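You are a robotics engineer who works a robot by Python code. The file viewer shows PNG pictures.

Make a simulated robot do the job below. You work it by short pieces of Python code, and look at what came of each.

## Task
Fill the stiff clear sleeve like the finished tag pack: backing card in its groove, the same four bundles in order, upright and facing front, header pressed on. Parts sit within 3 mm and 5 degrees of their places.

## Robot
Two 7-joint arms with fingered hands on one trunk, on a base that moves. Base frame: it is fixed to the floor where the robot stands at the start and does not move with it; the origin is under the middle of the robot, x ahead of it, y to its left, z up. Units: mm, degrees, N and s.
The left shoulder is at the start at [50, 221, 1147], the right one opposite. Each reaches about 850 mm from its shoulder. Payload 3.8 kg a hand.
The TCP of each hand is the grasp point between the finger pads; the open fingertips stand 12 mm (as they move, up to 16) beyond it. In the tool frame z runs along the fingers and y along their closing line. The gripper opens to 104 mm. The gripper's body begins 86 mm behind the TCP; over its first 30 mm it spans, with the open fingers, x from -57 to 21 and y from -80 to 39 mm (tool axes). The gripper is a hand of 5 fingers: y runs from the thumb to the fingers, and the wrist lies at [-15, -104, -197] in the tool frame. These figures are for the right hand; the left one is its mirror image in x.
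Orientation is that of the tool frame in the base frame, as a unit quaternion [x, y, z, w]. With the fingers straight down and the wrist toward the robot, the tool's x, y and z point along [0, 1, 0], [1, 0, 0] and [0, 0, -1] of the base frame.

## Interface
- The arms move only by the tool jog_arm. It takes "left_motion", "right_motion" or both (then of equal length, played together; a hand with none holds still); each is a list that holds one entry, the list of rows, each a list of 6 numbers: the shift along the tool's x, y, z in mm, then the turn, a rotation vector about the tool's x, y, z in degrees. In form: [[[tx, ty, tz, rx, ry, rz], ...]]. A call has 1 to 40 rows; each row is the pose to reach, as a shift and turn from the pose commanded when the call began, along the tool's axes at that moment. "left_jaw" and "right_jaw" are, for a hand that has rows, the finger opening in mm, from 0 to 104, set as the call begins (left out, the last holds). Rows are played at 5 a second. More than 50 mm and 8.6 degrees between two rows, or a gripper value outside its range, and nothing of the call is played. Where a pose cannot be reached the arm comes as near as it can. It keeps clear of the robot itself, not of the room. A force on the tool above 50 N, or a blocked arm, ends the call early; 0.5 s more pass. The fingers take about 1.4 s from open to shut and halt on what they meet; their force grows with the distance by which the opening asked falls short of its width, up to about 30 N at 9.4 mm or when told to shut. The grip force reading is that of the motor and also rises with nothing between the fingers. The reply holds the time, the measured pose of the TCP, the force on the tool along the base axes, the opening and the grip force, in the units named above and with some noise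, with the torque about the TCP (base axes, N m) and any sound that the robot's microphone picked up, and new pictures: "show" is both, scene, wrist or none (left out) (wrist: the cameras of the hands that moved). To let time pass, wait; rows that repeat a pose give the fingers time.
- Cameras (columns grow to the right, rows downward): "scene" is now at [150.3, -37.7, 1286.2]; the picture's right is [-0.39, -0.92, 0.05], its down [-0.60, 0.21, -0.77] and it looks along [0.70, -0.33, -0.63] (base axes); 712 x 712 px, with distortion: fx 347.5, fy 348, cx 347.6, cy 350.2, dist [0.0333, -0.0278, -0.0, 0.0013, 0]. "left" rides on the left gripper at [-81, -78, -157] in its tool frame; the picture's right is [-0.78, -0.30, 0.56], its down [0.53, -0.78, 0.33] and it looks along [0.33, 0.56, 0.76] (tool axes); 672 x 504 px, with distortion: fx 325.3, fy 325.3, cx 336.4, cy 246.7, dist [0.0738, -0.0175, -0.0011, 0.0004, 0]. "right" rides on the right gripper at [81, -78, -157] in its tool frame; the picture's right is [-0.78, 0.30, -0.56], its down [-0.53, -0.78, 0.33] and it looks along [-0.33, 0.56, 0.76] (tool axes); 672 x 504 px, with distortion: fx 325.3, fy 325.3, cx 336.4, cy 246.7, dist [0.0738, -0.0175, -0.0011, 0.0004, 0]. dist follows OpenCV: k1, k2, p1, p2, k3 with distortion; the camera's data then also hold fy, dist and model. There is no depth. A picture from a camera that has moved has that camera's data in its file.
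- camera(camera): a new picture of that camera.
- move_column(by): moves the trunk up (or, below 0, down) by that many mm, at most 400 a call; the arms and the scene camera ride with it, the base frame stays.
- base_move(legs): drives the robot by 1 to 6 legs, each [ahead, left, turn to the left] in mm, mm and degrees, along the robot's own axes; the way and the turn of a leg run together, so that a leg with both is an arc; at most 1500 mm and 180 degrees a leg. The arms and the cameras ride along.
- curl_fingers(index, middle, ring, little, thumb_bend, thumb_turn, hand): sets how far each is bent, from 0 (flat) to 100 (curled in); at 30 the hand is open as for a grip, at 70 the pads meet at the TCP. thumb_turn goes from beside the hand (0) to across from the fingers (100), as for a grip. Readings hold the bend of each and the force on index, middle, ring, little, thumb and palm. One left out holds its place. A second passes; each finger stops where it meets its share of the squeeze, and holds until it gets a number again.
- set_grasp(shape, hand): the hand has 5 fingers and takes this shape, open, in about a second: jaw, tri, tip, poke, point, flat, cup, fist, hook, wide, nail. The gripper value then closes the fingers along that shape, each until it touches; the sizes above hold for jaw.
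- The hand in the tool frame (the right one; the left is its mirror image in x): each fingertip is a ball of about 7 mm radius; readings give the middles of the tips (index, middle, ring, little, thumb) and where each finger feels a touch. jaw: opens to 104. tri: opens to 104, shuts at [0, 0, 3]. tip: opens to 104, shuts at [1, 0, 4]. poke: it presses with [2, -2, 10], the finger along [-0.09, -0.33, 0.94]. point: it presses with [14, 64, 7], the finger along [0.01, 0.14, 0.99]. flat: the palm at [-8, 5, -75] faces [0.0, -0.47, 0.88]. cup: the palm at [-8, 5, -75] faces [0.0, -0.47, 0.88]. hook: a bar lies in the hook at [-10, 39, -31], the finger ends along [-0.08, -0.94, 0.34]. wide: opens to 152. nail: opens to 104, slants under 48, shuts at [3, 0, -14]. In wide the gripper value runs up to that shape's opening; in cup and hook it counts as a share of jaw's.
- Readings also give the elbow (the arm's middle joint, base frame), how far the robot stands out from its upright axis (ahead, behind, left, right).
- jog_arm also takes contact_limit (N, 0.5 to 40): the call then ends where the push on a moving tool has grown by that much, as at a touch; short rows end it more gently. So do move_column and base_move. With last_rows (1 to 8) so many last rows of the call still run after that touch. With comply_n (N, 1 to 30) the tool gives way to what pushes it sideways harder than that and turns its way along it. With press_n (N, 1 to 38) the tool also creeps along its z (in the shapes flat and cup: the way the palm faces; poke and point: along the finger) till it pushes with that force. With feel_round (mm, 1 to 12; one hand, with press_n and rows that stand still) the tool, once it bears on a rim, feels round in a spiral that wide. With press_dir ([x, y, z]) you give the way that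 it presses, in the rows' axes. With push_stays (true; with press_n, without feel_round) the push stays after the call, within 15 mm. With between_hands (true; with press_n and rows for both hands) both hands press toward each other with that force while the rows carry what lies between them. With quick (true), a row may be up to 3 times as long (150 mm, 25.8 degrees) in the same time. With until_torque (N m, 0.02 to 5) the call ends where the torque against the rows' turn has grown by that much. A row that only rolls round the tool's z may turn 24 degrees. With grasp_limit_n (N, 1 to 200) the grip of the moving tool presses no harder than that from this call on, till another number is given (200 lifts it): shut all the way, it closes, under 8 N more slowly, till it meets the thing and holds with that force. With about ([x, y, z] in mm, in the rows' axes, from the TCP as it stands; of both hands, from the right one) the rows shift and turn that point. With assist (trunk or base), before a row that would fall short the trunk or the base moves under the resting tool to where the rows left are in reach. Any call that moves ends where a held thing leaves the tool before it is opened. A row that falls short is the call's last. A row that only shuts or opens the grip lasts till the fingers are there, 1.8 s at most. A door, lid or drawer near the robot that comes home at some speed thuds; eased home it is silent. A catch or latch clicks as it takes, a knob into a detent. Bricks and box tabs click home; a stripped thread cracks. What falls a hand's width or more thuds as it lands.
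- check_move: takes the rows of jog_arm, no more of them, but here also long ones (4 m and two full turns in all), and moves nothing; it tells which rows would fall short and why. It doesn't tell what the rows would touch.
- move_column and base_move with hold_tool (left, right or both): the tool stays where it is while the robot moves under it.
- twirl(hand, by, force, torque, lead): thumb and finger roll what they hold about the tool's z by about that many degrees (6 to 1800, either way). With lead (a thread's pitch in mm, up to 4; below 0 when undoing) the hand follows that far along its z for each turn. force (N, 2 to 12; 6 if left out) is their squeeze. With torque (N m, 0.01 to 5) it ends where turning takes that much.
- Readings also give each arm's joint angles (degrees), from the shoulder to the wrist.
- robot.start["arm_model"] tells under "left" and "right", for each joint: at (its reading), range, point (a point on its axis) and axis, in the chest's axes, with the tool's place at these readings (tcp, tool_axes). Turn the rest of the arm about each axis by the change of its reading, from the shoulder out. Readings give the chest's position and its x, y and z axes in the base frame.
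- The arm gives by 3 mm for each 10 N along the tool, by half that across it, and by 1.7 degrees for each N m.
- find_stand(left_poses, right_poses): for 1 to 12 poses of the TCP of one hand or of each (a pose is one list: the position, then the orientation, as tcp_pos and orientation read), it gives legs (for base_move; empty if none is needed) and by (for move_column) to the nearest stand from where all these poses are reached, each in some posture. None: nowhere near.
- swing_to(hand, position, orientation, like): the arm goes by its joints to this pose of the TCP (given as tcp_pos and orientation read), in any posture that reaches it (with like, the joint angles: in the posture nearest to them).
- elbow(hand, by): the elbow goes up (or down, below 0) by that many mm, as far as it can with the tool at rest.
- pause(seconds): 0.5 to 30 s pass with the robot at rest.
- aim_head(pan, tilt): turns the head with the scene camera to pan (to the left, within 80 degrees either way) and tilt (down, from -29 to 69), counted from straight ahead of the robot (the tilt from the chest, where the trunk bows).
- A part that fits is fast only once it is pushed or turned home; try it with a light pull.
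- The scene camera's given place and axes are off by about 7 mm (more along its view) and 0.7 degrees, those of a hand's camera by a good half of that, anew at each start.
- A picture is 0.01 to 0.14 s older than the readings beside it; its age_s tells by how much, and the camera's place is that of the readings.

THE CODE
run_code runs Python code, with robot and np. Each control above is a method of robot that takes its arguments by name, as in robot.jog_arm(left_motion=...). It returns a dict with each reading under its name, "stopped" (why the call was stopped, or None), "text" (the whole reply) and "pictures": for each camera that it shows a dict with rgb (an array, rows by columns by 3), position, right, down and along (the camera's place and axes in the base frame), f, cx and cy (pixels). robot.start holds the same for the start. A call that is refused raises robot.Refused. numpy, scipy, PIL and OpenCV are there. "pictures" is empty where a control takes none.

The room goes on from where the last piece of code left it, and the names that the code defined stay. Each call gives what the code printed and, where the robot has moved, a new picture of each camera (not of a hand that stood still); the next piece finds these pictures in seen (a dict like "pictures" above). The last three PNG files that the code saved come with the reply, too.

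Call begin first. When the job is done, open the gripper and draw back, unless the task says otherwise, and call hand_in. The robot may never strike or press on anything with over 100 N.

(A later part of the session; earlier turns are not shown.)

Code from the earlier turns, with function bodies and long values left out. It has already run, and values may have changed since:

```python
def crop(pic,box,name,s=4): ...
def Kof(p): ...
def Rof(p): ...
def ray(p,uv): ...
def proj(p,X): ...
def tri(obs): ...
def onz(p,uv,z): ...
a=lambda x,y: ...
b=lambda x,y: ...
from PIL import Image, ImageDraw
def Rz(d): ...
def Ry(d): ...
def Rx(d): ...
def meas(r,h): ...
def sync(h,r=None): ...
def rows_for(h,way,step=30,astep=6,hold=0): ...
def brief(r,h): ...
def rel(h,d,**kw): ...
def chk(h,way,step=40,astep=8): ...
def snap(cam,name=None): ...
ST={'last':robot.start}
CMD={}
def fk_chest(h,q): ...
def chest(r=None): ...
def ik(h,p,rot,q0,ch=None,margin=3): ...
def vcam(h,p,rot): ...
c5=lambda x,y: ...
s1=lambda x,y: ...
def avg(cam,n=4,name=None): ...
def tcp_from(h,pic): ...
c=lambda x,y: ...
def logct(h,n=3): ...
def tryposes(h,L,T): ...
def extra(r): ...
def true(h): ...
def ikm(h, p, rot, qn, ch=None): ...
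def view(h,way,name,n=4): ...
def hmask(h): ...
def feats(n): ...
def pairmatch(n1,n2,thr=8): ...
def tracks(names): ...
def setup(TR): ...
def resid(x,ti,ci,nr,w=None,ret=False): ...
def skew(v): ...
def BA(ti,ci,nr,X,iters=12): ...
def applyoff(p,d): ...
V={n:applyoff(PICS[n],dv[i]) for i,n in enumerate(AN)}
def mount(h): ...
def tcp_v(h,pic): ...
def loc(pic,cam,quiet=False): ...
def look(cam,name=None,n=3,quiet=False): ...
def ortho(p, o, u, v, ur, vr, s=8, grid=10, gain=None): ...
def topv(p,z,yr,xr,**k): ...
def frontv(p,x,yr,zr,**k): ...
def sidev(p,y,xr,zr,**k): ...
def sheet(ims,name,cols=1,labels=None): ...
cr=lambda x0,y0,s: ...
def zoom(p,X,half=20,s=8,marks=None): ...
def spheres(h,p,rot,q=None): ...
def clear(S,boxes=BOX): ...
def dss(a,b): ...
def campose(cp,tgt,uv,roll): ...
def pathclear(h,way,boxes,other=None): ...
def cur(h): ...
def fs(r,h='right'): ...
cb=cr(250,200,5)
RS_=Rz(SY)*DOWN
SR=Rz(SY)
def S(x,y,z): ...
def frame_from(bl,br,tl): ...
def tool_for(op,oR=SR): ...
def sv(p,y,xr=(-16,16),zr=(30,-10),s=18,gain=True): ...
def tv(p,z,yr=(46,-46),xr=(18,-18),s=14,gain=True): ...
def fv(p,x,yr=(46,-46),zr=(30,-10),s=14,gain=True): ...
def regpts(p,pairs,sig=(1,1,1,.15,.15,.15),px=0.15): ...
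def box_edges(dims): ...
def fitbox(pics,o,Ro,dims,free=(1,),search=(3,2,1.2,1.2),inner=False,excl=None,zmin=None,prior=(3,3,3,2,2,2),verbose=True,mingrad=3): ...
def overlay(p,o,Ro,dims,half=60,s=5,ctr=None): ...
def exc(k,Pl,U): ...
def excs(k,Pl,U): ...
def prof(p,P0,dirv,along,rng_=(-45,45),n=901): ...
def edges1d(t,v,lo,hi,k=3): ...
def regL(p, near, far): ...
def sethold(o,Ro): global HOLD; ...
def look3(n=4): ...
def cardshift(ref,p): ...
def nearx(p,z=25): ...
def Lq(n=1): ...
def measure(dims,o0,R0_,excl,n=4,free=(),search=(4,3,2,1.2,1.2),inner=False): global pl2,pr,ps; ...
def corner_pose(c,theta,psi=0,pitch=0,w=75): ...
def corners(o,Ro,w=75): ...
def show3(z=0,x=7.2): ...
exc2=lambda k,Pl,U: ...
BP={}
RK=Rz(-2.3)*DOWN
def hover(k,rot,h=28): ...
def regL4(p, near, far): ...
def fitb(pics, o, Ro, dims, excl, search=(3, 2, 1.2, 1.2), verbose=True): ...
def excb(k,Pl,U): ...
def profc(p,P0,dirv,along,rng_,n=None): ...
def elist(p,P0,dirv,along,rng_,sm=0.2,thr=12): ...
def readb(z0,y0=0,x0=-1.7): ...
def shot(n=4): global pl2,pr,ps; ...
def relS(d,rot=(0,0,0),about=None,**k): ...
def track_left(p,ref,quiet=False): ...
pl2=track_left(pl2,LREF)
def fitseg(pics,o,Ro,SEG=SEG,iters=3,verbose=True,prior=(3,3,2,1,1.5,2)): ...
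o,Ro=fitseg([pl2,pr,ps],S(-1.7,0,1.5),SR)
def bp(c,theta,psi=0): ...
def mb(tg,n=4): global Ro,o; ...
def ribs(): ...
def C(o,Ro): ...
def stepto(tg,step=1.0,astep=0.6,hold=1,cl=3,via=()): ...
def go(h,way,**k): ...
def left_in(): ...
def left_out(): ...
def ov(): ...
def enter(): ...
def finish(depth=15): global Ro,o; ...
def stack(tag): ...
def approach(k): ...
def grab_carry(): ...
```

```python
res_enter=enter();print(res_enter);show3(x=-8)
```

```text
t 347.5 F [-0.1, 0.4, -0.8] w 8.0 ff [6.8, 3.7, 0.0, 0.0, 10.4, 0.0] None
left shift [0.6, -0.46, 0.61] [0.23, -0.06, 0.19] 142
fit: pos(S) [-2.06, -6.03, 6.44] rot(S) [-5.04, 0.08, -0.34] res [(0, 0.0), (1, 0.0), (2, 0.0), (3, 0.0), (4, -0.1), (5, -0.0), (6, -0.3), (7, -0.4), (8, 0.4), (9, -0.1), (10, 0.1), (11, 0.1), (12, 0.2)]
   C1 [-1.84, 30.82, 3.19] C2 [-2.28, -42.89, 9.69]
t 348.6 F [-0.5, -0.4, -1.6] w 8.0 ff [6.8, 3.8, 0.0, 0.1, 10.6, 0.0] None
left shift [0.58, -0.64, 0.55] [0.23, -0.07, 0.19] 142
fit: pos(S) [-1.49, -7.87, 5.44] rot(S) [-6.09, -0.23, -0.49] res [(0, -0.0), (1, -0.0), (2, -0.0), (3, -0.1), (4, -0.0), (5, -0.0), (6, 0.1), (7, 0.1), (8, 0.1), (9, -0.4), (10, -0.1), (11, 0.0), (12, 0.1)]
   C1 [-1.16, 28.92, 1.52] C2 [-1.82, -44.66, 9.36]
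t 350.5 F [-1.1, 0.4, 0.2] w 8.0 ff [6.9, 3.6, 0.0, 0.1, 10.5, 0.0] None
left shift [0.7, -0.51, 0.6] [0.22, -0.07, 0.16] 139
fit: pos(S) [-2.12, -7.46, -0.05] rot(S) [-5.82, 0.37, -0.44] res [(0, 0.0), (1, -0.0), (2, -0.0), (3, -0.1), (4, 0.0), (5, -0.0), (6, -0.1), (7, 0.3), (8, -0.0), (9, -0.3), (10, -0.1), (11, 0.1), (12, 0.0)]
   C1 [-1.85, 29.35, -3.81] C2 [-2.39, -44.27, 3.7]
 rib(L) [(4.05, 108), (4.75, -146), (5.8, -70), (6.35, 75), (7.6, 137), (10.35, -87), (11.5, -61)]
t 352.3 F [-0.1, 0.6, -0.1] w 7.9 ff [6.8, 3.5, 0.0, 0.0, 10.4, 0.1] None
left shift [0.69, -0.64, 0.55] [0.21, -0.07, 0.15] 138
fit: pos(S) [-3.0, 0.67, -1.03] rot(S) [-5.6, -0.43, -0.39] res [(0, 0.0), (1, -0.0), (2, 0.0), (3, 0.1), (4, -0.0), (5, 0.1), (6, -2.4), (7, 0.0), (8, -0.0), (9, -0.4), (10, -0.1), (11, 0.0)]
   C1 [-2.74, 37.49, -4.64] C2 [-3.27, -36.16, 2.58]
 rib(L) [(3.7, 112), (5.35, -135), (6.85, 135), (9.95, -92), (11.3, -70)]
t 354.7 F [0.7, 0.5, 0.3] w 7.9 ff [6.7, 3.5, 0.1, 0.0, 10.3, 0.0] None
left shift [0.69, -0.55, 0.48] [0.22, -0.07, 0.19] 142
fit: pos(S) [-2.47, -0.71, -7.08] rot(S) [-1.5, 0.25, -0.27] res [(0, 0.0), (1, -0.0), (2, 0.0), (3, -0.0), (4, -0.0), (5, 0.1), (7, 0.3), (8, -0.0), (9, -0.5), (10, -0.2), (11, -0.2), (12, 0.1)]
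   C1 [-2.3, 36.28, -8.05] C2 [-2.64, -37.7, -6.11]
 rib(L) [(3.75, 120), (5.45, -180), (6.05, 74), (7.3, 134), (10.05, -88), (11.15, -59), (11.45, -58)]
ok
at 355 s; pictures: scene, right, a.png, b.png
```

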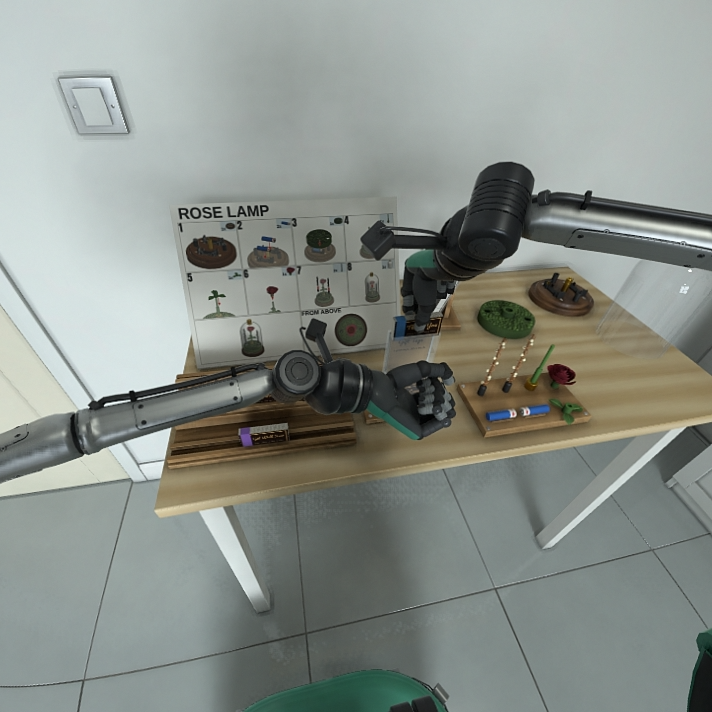

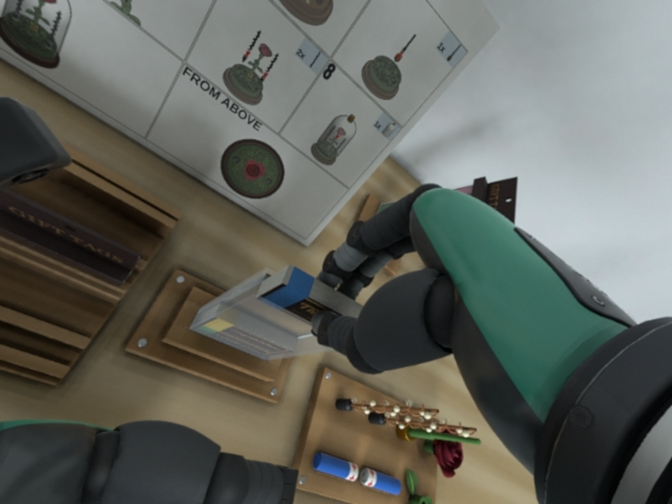

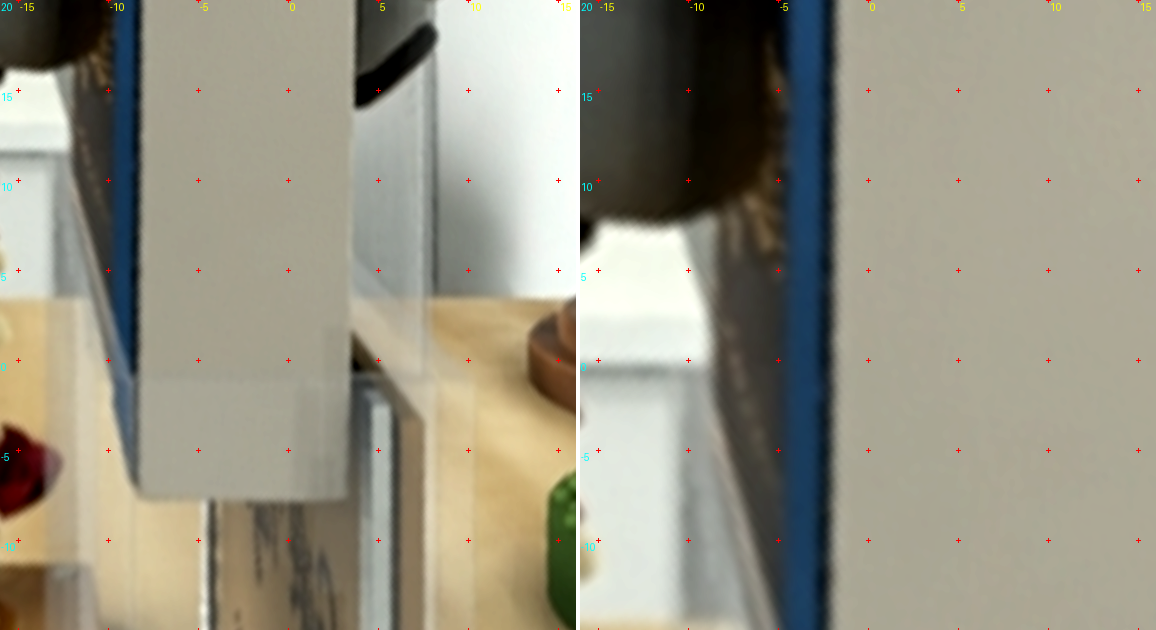

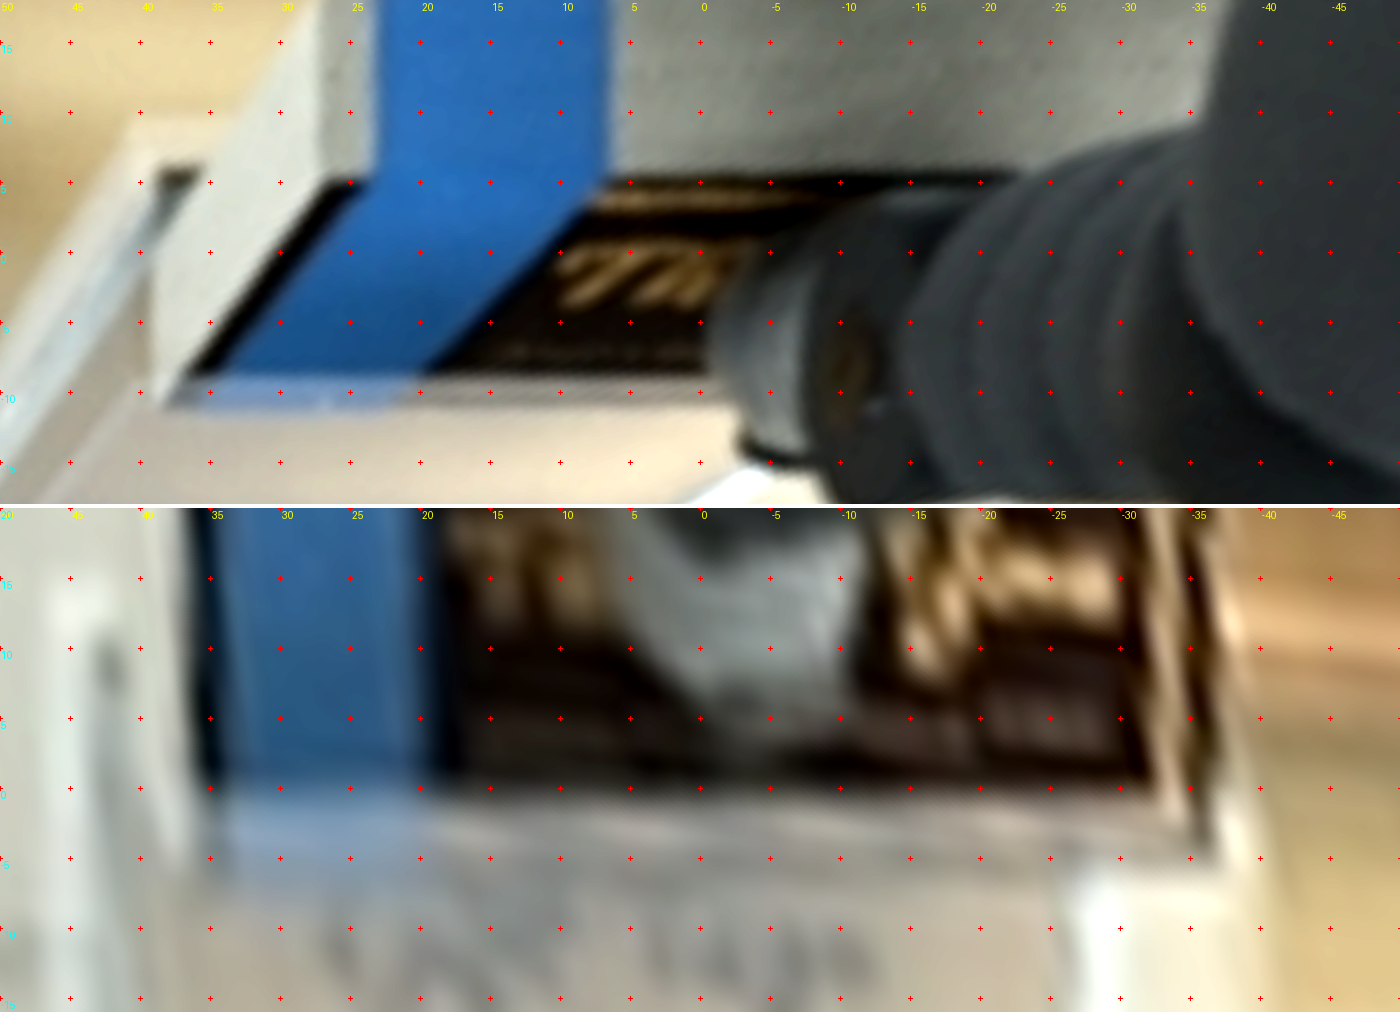

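```python
finish(15);r=left_out();stack('3')
for uv in[cb(502,100),cb(497,135),cb(440,162),cb(385,162)]:
    o_,d_=ray(V['S3'],uv);print([ (o_+d_*((x-o_[0])/d_[0])-[657.1,-267.9,1044.5]).round().tolist() for x in(647,667,687)])
```

```text
t 356.7 F [-0.1, -1.1, -0.6] w 7.9 ff [6.7, 3.5, 0.0, 0.1, 10.4, 0.0] None
left shift [0.68, -0.51, 0.64] [0.22, -0.07, 0.16] 137
right t 359.5 pos [ 586.3 -409.2  977.7] err [ 0.4  0.6 -1.7] rerr [-0.1  0.2  0.1] F [-0.8, -0.2, 0.3] w 29.1 gf 0.0 ff [0.0, 0.0, 0.0, 0.0, 0.0, 0.0] stop None
right t 360.8 pos [ 587.2 -409.4 1009.6] err [1.3 0.4 0.2] rerr [-0.1  0.2  0.1] F [0.3, -0.5, -0.3] w 29.1 gf 0.0 ff [0.0, 0.1, 0.0, 0.0, 0.0, 0.0] stop None
left t 365.7 pos [ 359.8  111.7 1013.6] err [-0.2  1.7  3.6] rerr [ 0.3 -0.1  0. ] F [0.3, 0.4, -0.6] w 0.2 gf 0.1 ff [0.1, 0.1, 0.0, 0.0, 0.0, 0.0] stop None
loc right 194 144 0.32 [-0.55  0.28 -0.33  0.07  0.01 -0.01]
loc scene 117 99 0.22 [-0.03  0.18 -0.41  0.01 -0.03 -0.01]
[[-10.0, -49.0, 55.0], [10.0, -53.0, 47.0], [30.0, -58.0, 38.0]]
[[-10.0, -48.0, 46.0], [10.0, -52.0, 37.0], [30.0, -57.0, 28.0]]
[[-10.0, -32.0, 40.0], [10.0, -36.0, 31.0], [30.0, -40.0, 21.0]]
[[-10.0, -18.0, 41.0], [10.0, -21.0, 31.0], [30.0, -24.0, 22.0]]
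at 366 s; pictures: scene, right, left, a.png, b.png
```

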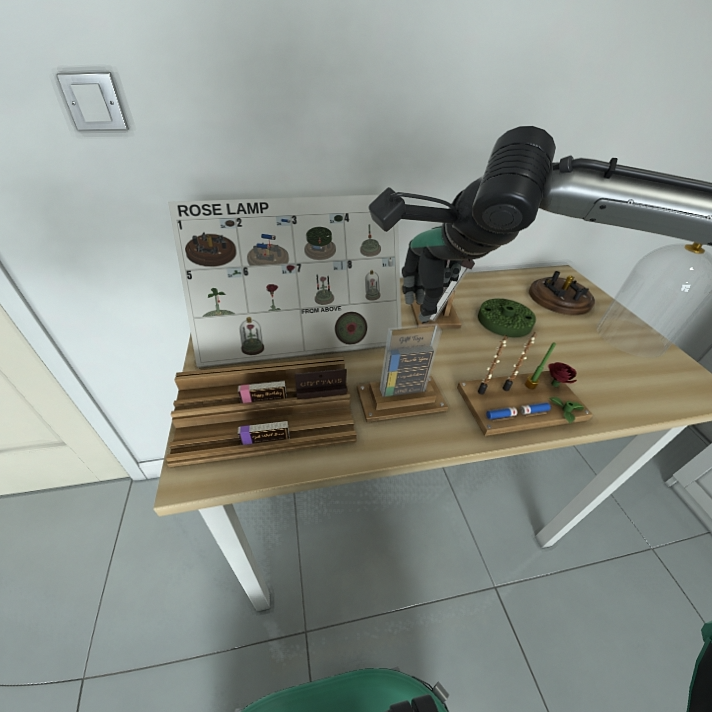

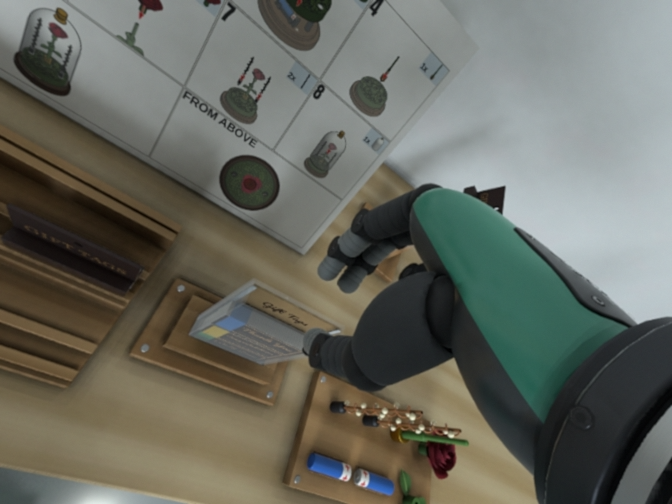

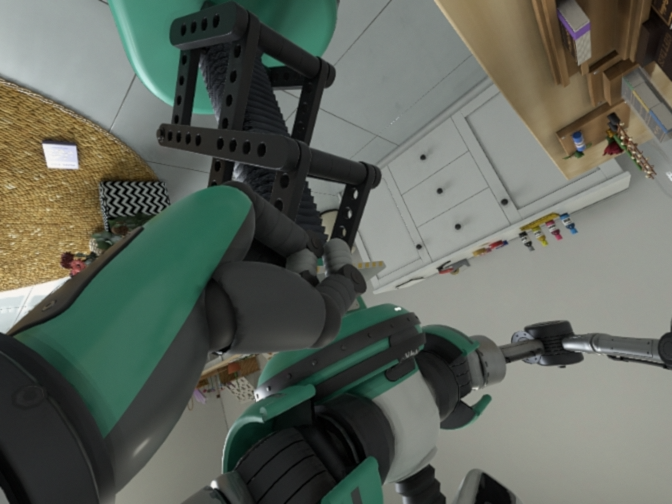

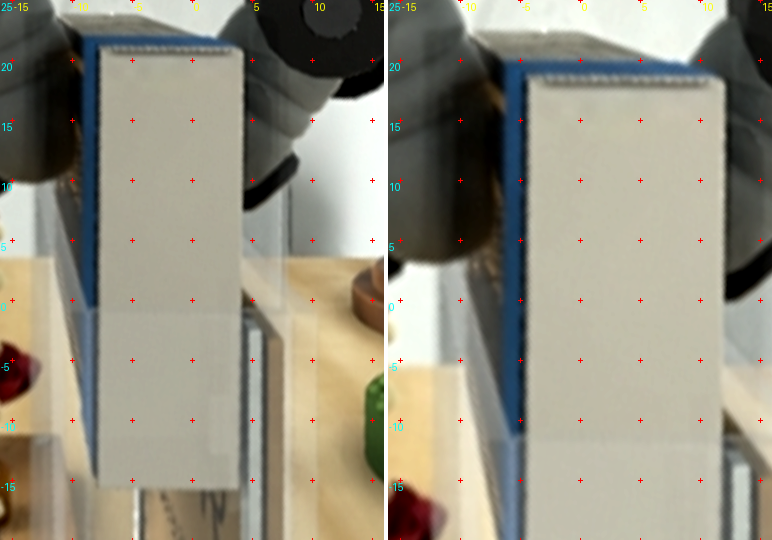

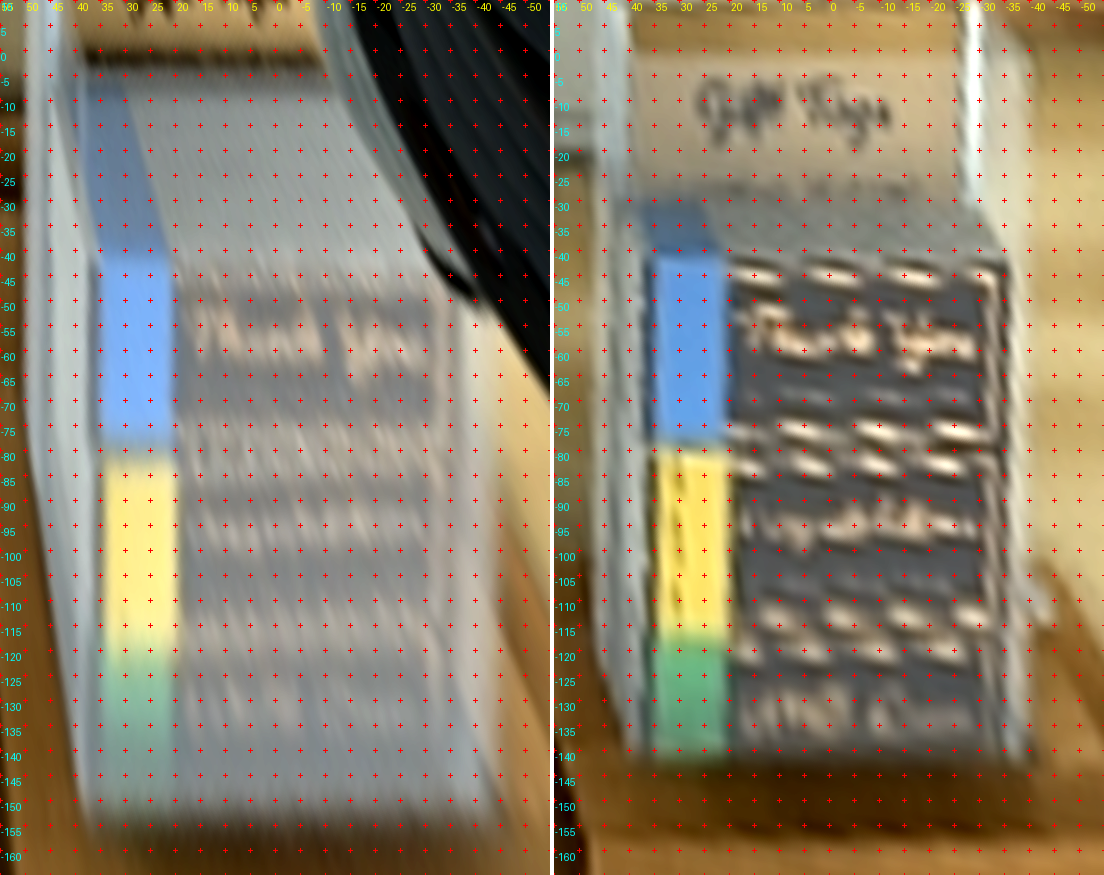

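```python
ps=look('scene','S_pre_pink')
Image.fromarray(ps['rgb']).resize((1068,1068),Image.BICUBIC).save('a.png')
```

```text
loc scene 120 104 0.23 [-0.04  0.21 -0.44  0.01 -0.03 -0.  ]
at 366 s; pictures: a.png
```

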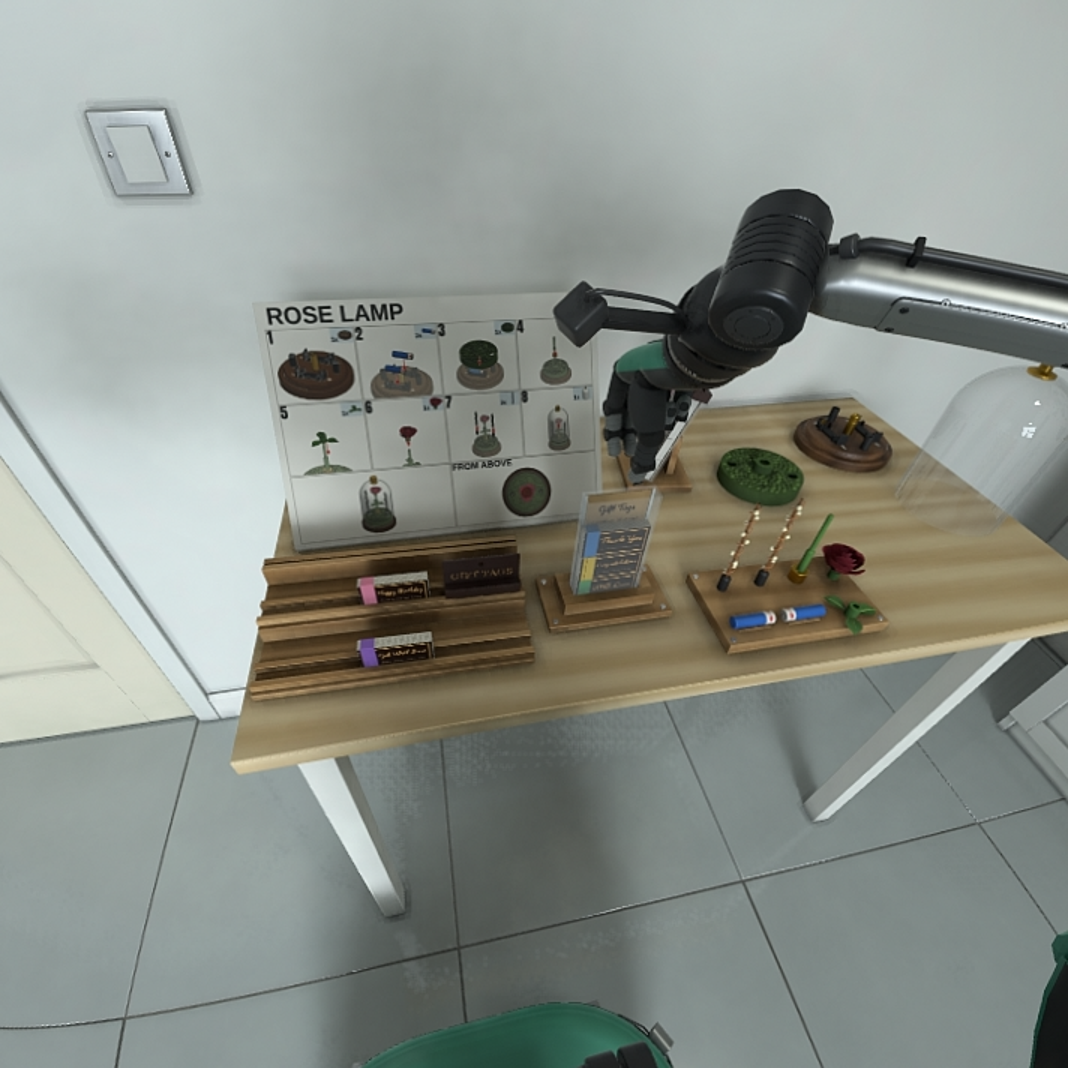

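```python
BP0_pink=BP['pink'][0].copy()
BP['pink']=(BP0_pink+Rz(-2.3).apply([0,4,0]),BP['pink'][1])
approach('pink')
r=ST['last'];fs(r);print(r['stopped'],r['right_ft_force'])
ps=look('scene','Sg_pink')
Image.fromarray(ps['rgb']).crop((200,300,400,480)).resize((1000,900),Image.BICUBIC).save('b.png')
```

```text
right t 369.1 pos [ 607.  -165.6  895.8] err [ 2.3 -0.4  0.7] rerr [ 0.2  0.2 -0.3] F [0.3, -0.5, -0.2] w 31.3 gf 0.0 ff [0.0, 0.1, 0.1, 0.0, 0.1, 0.0] stop None
loc right 181 99 0.55 [-0.5  -0.32  0.04  0.02 -0.05  0.09]
vis-cmd [1.6 0.1 1.8] [ 0.3  0.1 -0.2]
right t 371.1 pos [ 604.4 -166.5  859.6] err [ 0.6 -1.3  0.3] rerr [ 0.2  0.2 -0.3] F [-0.4, 1.0, -0.3] w 31.3 gf 0.1 ff [0.0, 0.1, 0.1, 0.0, 0.0, 0.0] stop None
loc right 120 46 0.74 [-0.39  0.22 -0.18 -0.03 -0.11  0.02]
[-0.7  1.  -8.2] [96.1, 16.3, -104.8, 92.8, 49.5, -71.4, 90.8]
w 31.3 gf 0.1 ff [0.0, 0.1, 0.1, 0.0, 0.0, 0.0] tips [[8.3, 23.1, 3.7], [-9.1, 22.7, 4.2]] [0.0, -24.1, 2.9] touch None meanF [-0.36, 0.19, 0.2]
None [-0.4, 1.0, -0.3]
loc scene 106 96 0.23 [ 0.11 -0.05  0.17  0.   -0.03 -0.02]
at 371 s; pictures: scene, right, a.png, b.png
```

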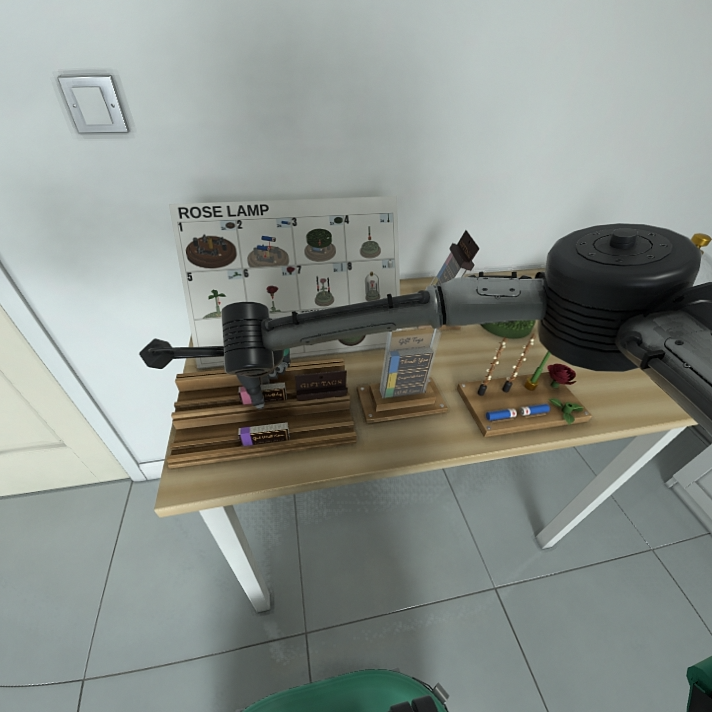

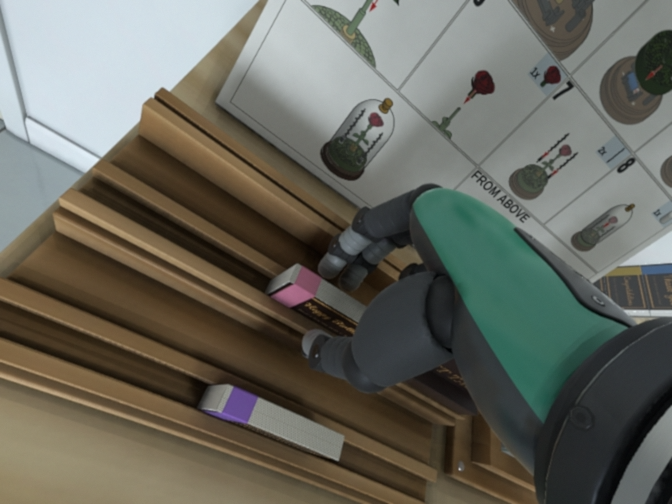

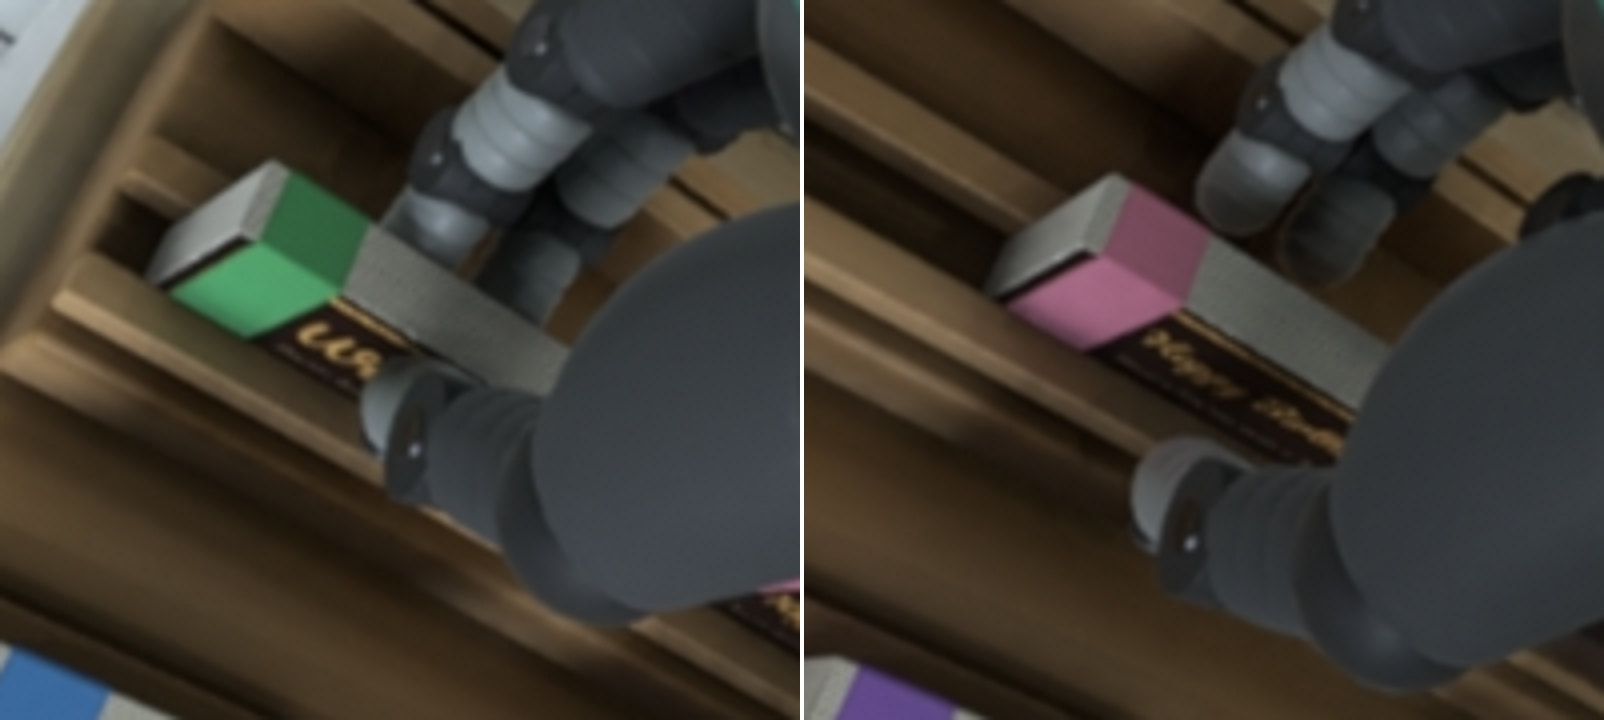

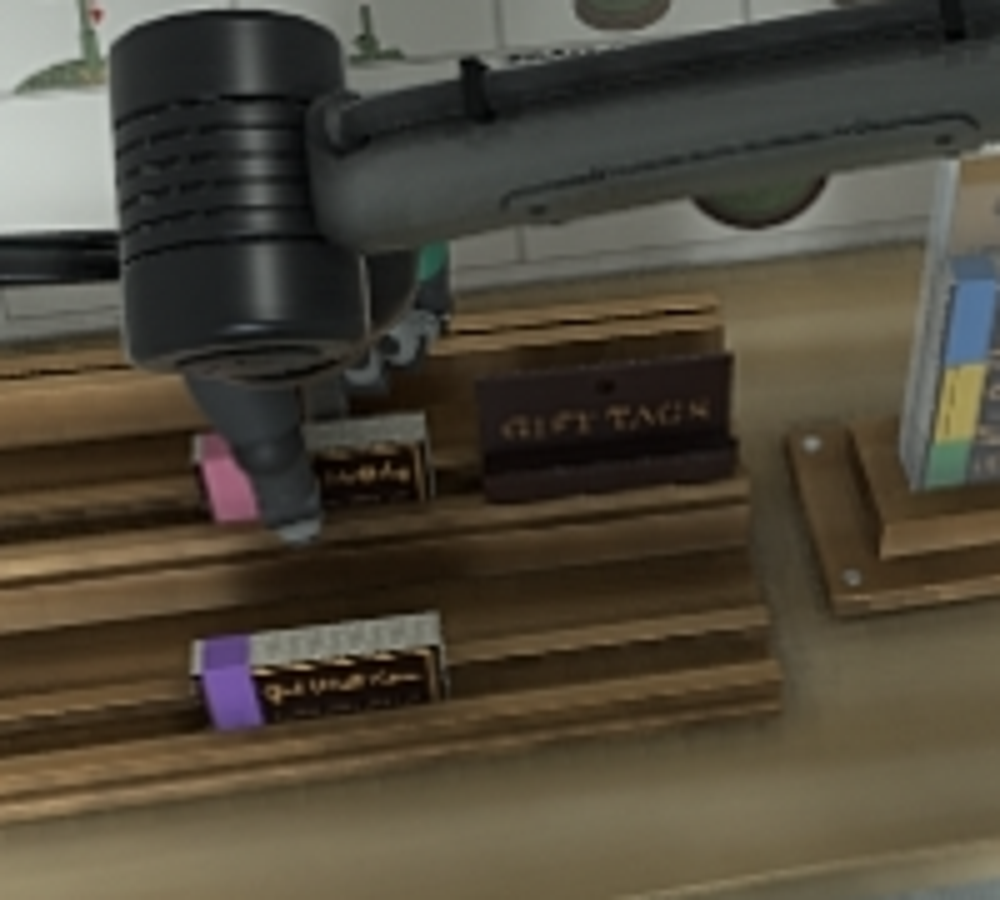

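```python
r=rel('right',[0.3,0,1.5],step=2,hold=1)
r=go('right',(CMD['right'][0],None),hold=3,jaw=19,check=False,quiet=True)
r=go('right',(CMD['right'][0],None),hold=8,jaw=4.5,check=False,quiet=True)
r=robot.pause(seconds=1.0);fs(r)
assert r['right_finger forces'][4]>5
r=rel('right',[0,0,24],step=4,hold=1);fs(r)
assert not r['stopped']
p0=CMD['right'][0]
r=go('right',[([p0[0],p0[1],1025],RK),([587,-407,1025],RS_),([586.5,-407,1010],RS_)],step=20,hold=1);fs(r)
assert not r['stopped']
r=left_in();fs(r)
mb((S(-1.2,0,13.5),SR));ribs();ov()
```

```text
right t 371.5 pos [ 605.3 -164.9  861.3] err [1.2 0.3 0.5] rerr [ 0.2  0.2 -0.3] F [0.0, 0.3, 0.1] w 31.3 gf 0.1 ff [0.0, 0.1, 0.1, 0.0, 0.1, 0.1] stop None
w 10.0 gf 18.3 ff [8.5, 7.5, 0.1, 0.1, 15.4, 0.0] tips [[7.8, 11.4, 4.2], [-8.5, 11.5, 3.2]] [-0.4, -11.3, 1.7] touch [[7.5, 6.6, 4.2], [-9.3, 6.3, 3.0], None, None, [0.8, -6.1, 2.6]] meanF [0.86, -0.18, 0.06]
right t 377.9 pos [ 606.1 -166.3  883.4] err [ 2.  -1.1 -1.4] rerr [ 0.2  0.2 -0.3] F [0.6, 1.4, 0.3] w 9.9 gf 17.9 ff [7.7, 6.8, 0.1, 0.0, 14.5, 0.0] stop None
w 9.9 gf 17.9 ff [7.7, 6.8, 0.1, 0.0, 14.5, 0.0] tips [[8.4, 10.5, 3.1], [-8.5, 10.9, 2.8]] [-1.1, -11.4, 2.1] touch [[7.7, 6.2, 3.3], [-9.2, 6.3, 2.9], None, None, [-0.3, -6.0, 2.2]] meanF None
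right t 382.8 pos [ 586.7 -407.1 1009.7] err [ 0.2 -0.1 -0.3] rerr [-0.2  0.  -0.1] F [0.0, 0.6, -0.3] w 9.9 gf 17.9 ff [8.0, 6.6, 0.1, 0.0, 14.5, 0.0] stop None
w 9.9 gf 17.9 ff [8.0, 6.6, 0.1, 0.0, 14.5, 0.0] tips [[8.4, 10.5, 3.1], [-8.3, 10.9, 2.8]] [-1.1, -11.4, 2.1] touch [[7.1, 6.3, 3.1], [-8.4, 6.5, 2.6], None, None, [-0.8, -6.1, 2.3]] meanF None
(58, 49, np.float64(0.0), 22)
left t 388.1 pos [ 475.2 -438.2  975.2] err [-0.4  2.3  0.8] rerr [0.2 0.2 0.2] F [0.6, 0.1, -1.2] w 0.2 gf 0.0 ff [0.1, 0.1, 0.0, 0.1, 0.0, 0.0] stop None
w 9.9 gf 17.1 ff [8.0, 6.3, 0.1, 0.0, 14.2, 0.0] tips [[8.4, 10.5, 3.1], [-8.3, 10.9, 2.8]] [-1.1, -11.4, 2.1] touch [[7.1, 6.0, 3.0], [-8.7, 6.1, 2.8], None, None, [-0.8, -5.5, 2.4]] meanF [0.06, -0.09, -0.22]
left shift [-0.3, 1.62, -0.02] [0.11, 0.24, 0.02] 142
fit: pos(S) [-0.74, -2.72, 13.83] rot(S) [-0.97, -0.39, 1.67] res [(0, -0.0), (1, 0.0), (2, 0.0), (3, 0.1), (4, 0.0), (5, 0.0), (7, -0.2), (8, 0.0), (9, -0.3), (10, -0.1), (11, 0.0), (12, -0.1)]
   C1 [-1.81, 34.26, 13.2] C2 [0.34, -39.7, 14.46]
 rib(L) [(3.85, 108), (4.5, -89), (5.55, -72), (6.15, 79), (7.45, 128), (10.75, -57), (11.1, -57), (11.55, -65)]
at 388 s; pictures: scene, right, left, c.png
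```

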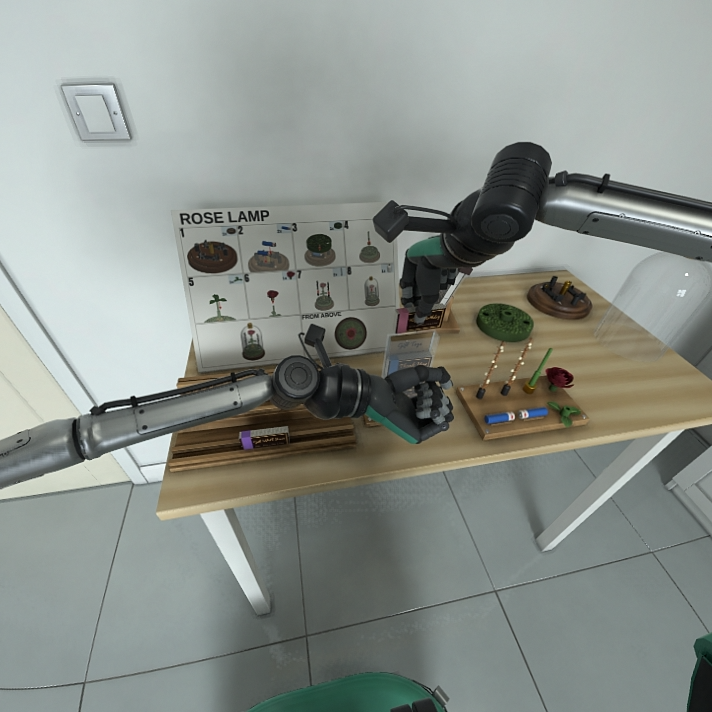

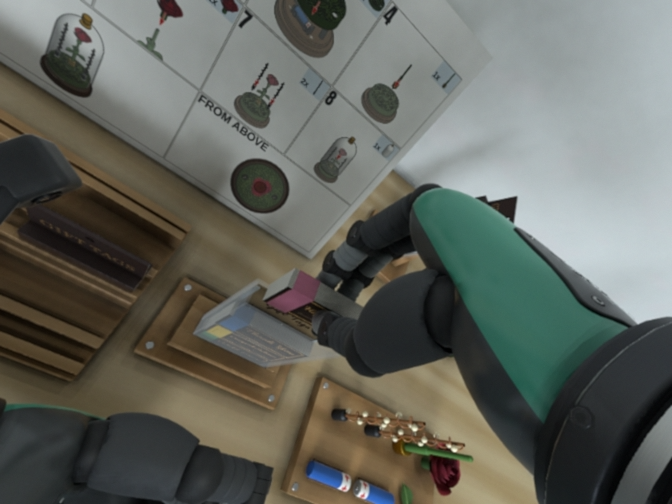

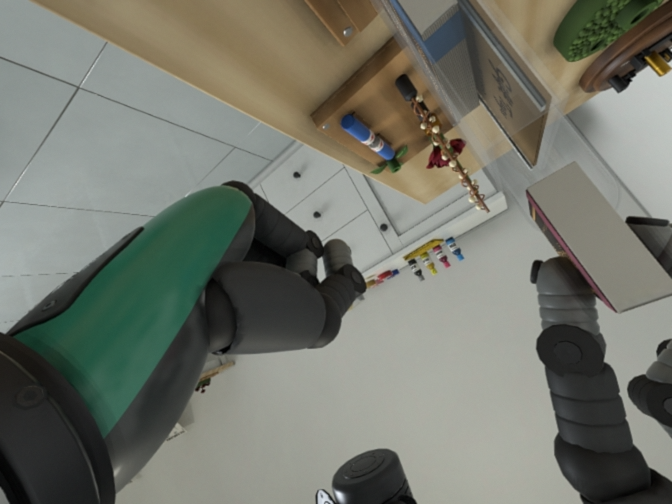

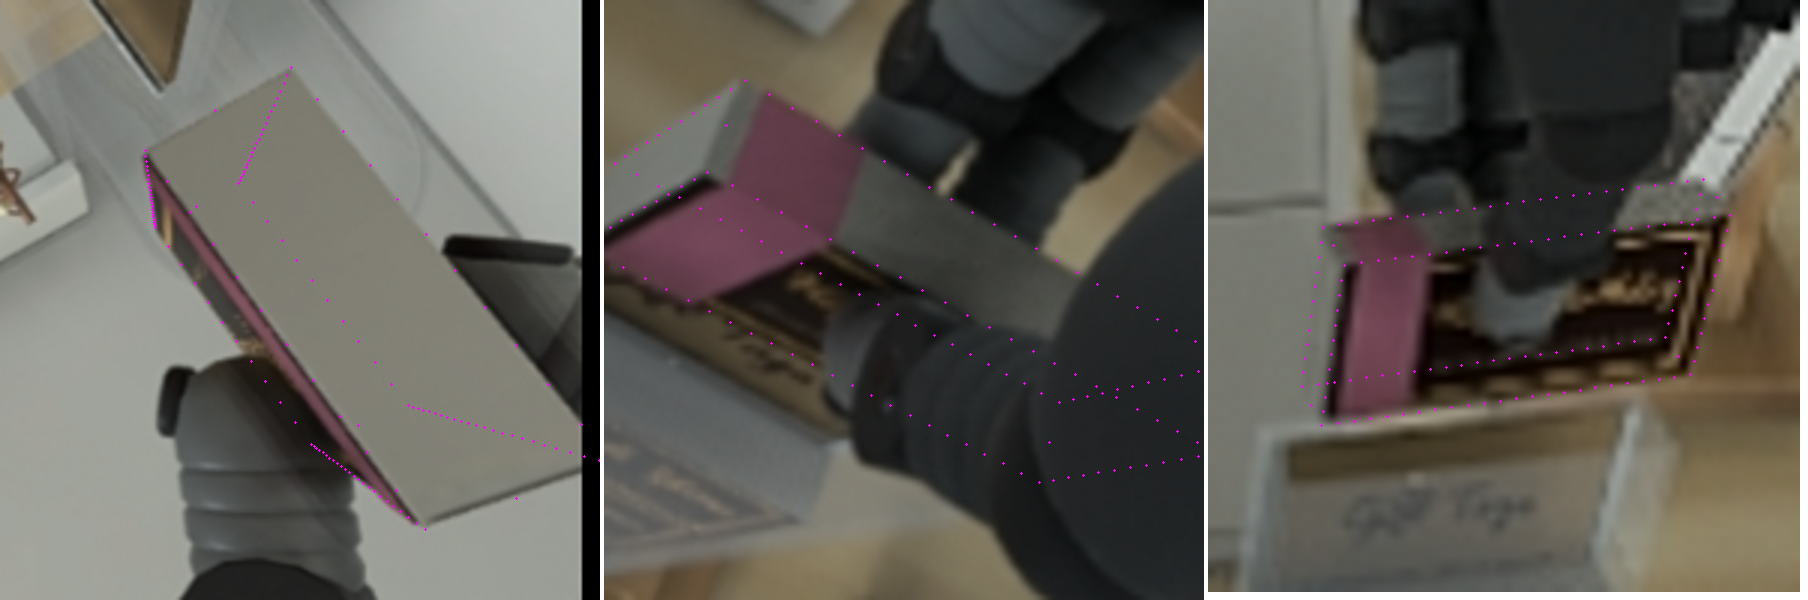

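```python
st=enter();print(st);ov()
sheet([sv(pl2,37,zr=(25,-20),s=12),sv(pl2,0,zr=(25,-20),s=12)],'a.png',2)
```

```text
t 389.9 F [0.1, -0.9, 0.1] w 9.9 ff [8.0, 6.3, 0.1, 0.1, 14.3, 0.0] None
left shift [-0.44, 1.51, 0.17] [0.08, 0.24, -0.02] 139
fit: pos(S) [-2.27, -6.96, 7.54] rot(S) [-5.8, 0.21, -0.2] res [(0, -0.0), (1, 0.0), (2, 0.0), (3, -0.1), (4, 0.0), (5, -0.1), (7, -0.0), (8, 0.1), (9, -0.3), (10, -0.1), (11, 0.1), (12, 0.3)]
   C1 [-2.15, 29.86, 3.81] C2 [-2.4, -43.77, 11.28]
t 390.7 F [-0.6, 0.7, -0.7] w 9.9 ff [8.0, 6.3, 0.0, 0.0, 14.3, 0.0] None
left shift [-0.51, 1.54, 0.1] [0.09, 0.24, 0.02] 137
fit: pos(S) [-0.58, -8.32, 5.17] rot(S) [-5.87, -0.27, -0.66] res [(0, -0.0), (1, -0.0), (2, -0.0), (3, -0.1), (4, 0.0), (5, 0.0), (7, 0.1), (8, -0.1), (9, -0.4), (10, -0.1), (11, 0.1), (12, 0.3)]
   C1 [-0.15, 28.49, 1.39] C2 [-1.02, -45.12, 8.96]
t 391.3 F [0.2, 0.8, 0.1] w 9.9 ff [8.0, 6.3, 0.1, 0.1, 14.3, 0.1] None
left shift [-0.54, 1.57, 0.11] [0.09, 0.24, 0.03] 141
fit: pos(S) [-1.55, -7.03, 6.15] rot(S) [-5.87, 0.03, -0.71] res [(0, -0.0), (1, 0.1), (2, 0.0), (3, 0.0), (4, 0.0), (5, -0.1), (6, -0.3), (7, -0.9), (8, 0.1), (9, -0.2), (10, 0.0), (11, 0.1), (12, 0.4)]
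   C1 [-1.09, 29.77, 2.37] C2 [-2.0, -43.84, 9.94]
t 393.5 F [0.3, -0.1, 0.1] w 8.5 ff [6.6, 5.0, 0.1, 0.0, 11.3, 0.0] None
loc: few 4
left shift [-0.45, 1.57, 0.1] [0.09, 0.24, 0.02] 140
fit: pos(S) [-3.34, -6.21, -1.74] rot(S) [-4.37, 0.79, 1.75] res [(0, 0.0), (1, -0.0), (2, -0.0), (3, -0.2), (4, -0.0), (5, -0.0), (6, 0.3), (7, 0.5), (8, 0.1), (9, -0.2), (10, 0.1), (11, 0.3), (12, -0.8)]
   C1 [-4.49, 30.67, -4.56] C2 [-2.19, -43.08, 1.07]
 rib(L) [(2.5, 109), (4.1, -96), (5.5, 126), (10.7, -56), (11.15, -58), (11.45, -60)]
t 395.3 F [-0.5, -0.3, 0.9] w 9.2 ff [6.4, 5.7, 0.0, 0.0, 12.0, 0.0] None
left shift [-0.48, 1.65, 0.12] [0.09, 0.24, 0.03] 141
fit: pos(S) [-2.96, 0.54, -0.89] rot(S) [-5.39, -0.28, -0.53] res [(0, 0.0), (1, -0.0), (2, 0.0), (3, 0.1), (4, 0.0), (5, 0.1), (6, -2.2), (7, 0.2), (8, -0.1), (9, -0.4), (10, -0.0), (11, 0.2), (12, -0.8)]
   C1 [-2.61, 37.38, -4.37] C2 [-3.31, -36.29, 2.59]
 rib(L) [(3.65, 109), (5.3, -118), (6.75, 132), (10.25, -68), (11.1, -59), (11.45, -61)]
t 397.5 F [-0.4, -0.5, 0.2] w 9.3 ff [6.3, 5.1, 0.1, 0.1, 11.7, 0.0] None
left shift [-0.43, 1.59, 0.19] [0.08, 0.24, -0.01] 141
fit: pos(S) [-1.79, 0.5, -6.65] rot(S) [-1.56, -0.41, -1.17] res [(0, 0.0), (1, -0.0), (2, 0.0), (3, 0.0), (4, 0.1), (5, 0.1), (6, -2.2), (7, 0.5), (8, -0.3), (9, -0.7), (10, -0.1), (11, -0.0)]
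   C1 [-1.03, 37.48, -7.65] C2 [-2.55, -36.48, -5.65]
 rib(L) [(4.1, 111), (4.75, 51), (5.8, -116), (7.25, 125), (10.4, -87), (11.45, -62)]
ok
at 398 s; pictures: scene, right, c.png, a.png
```

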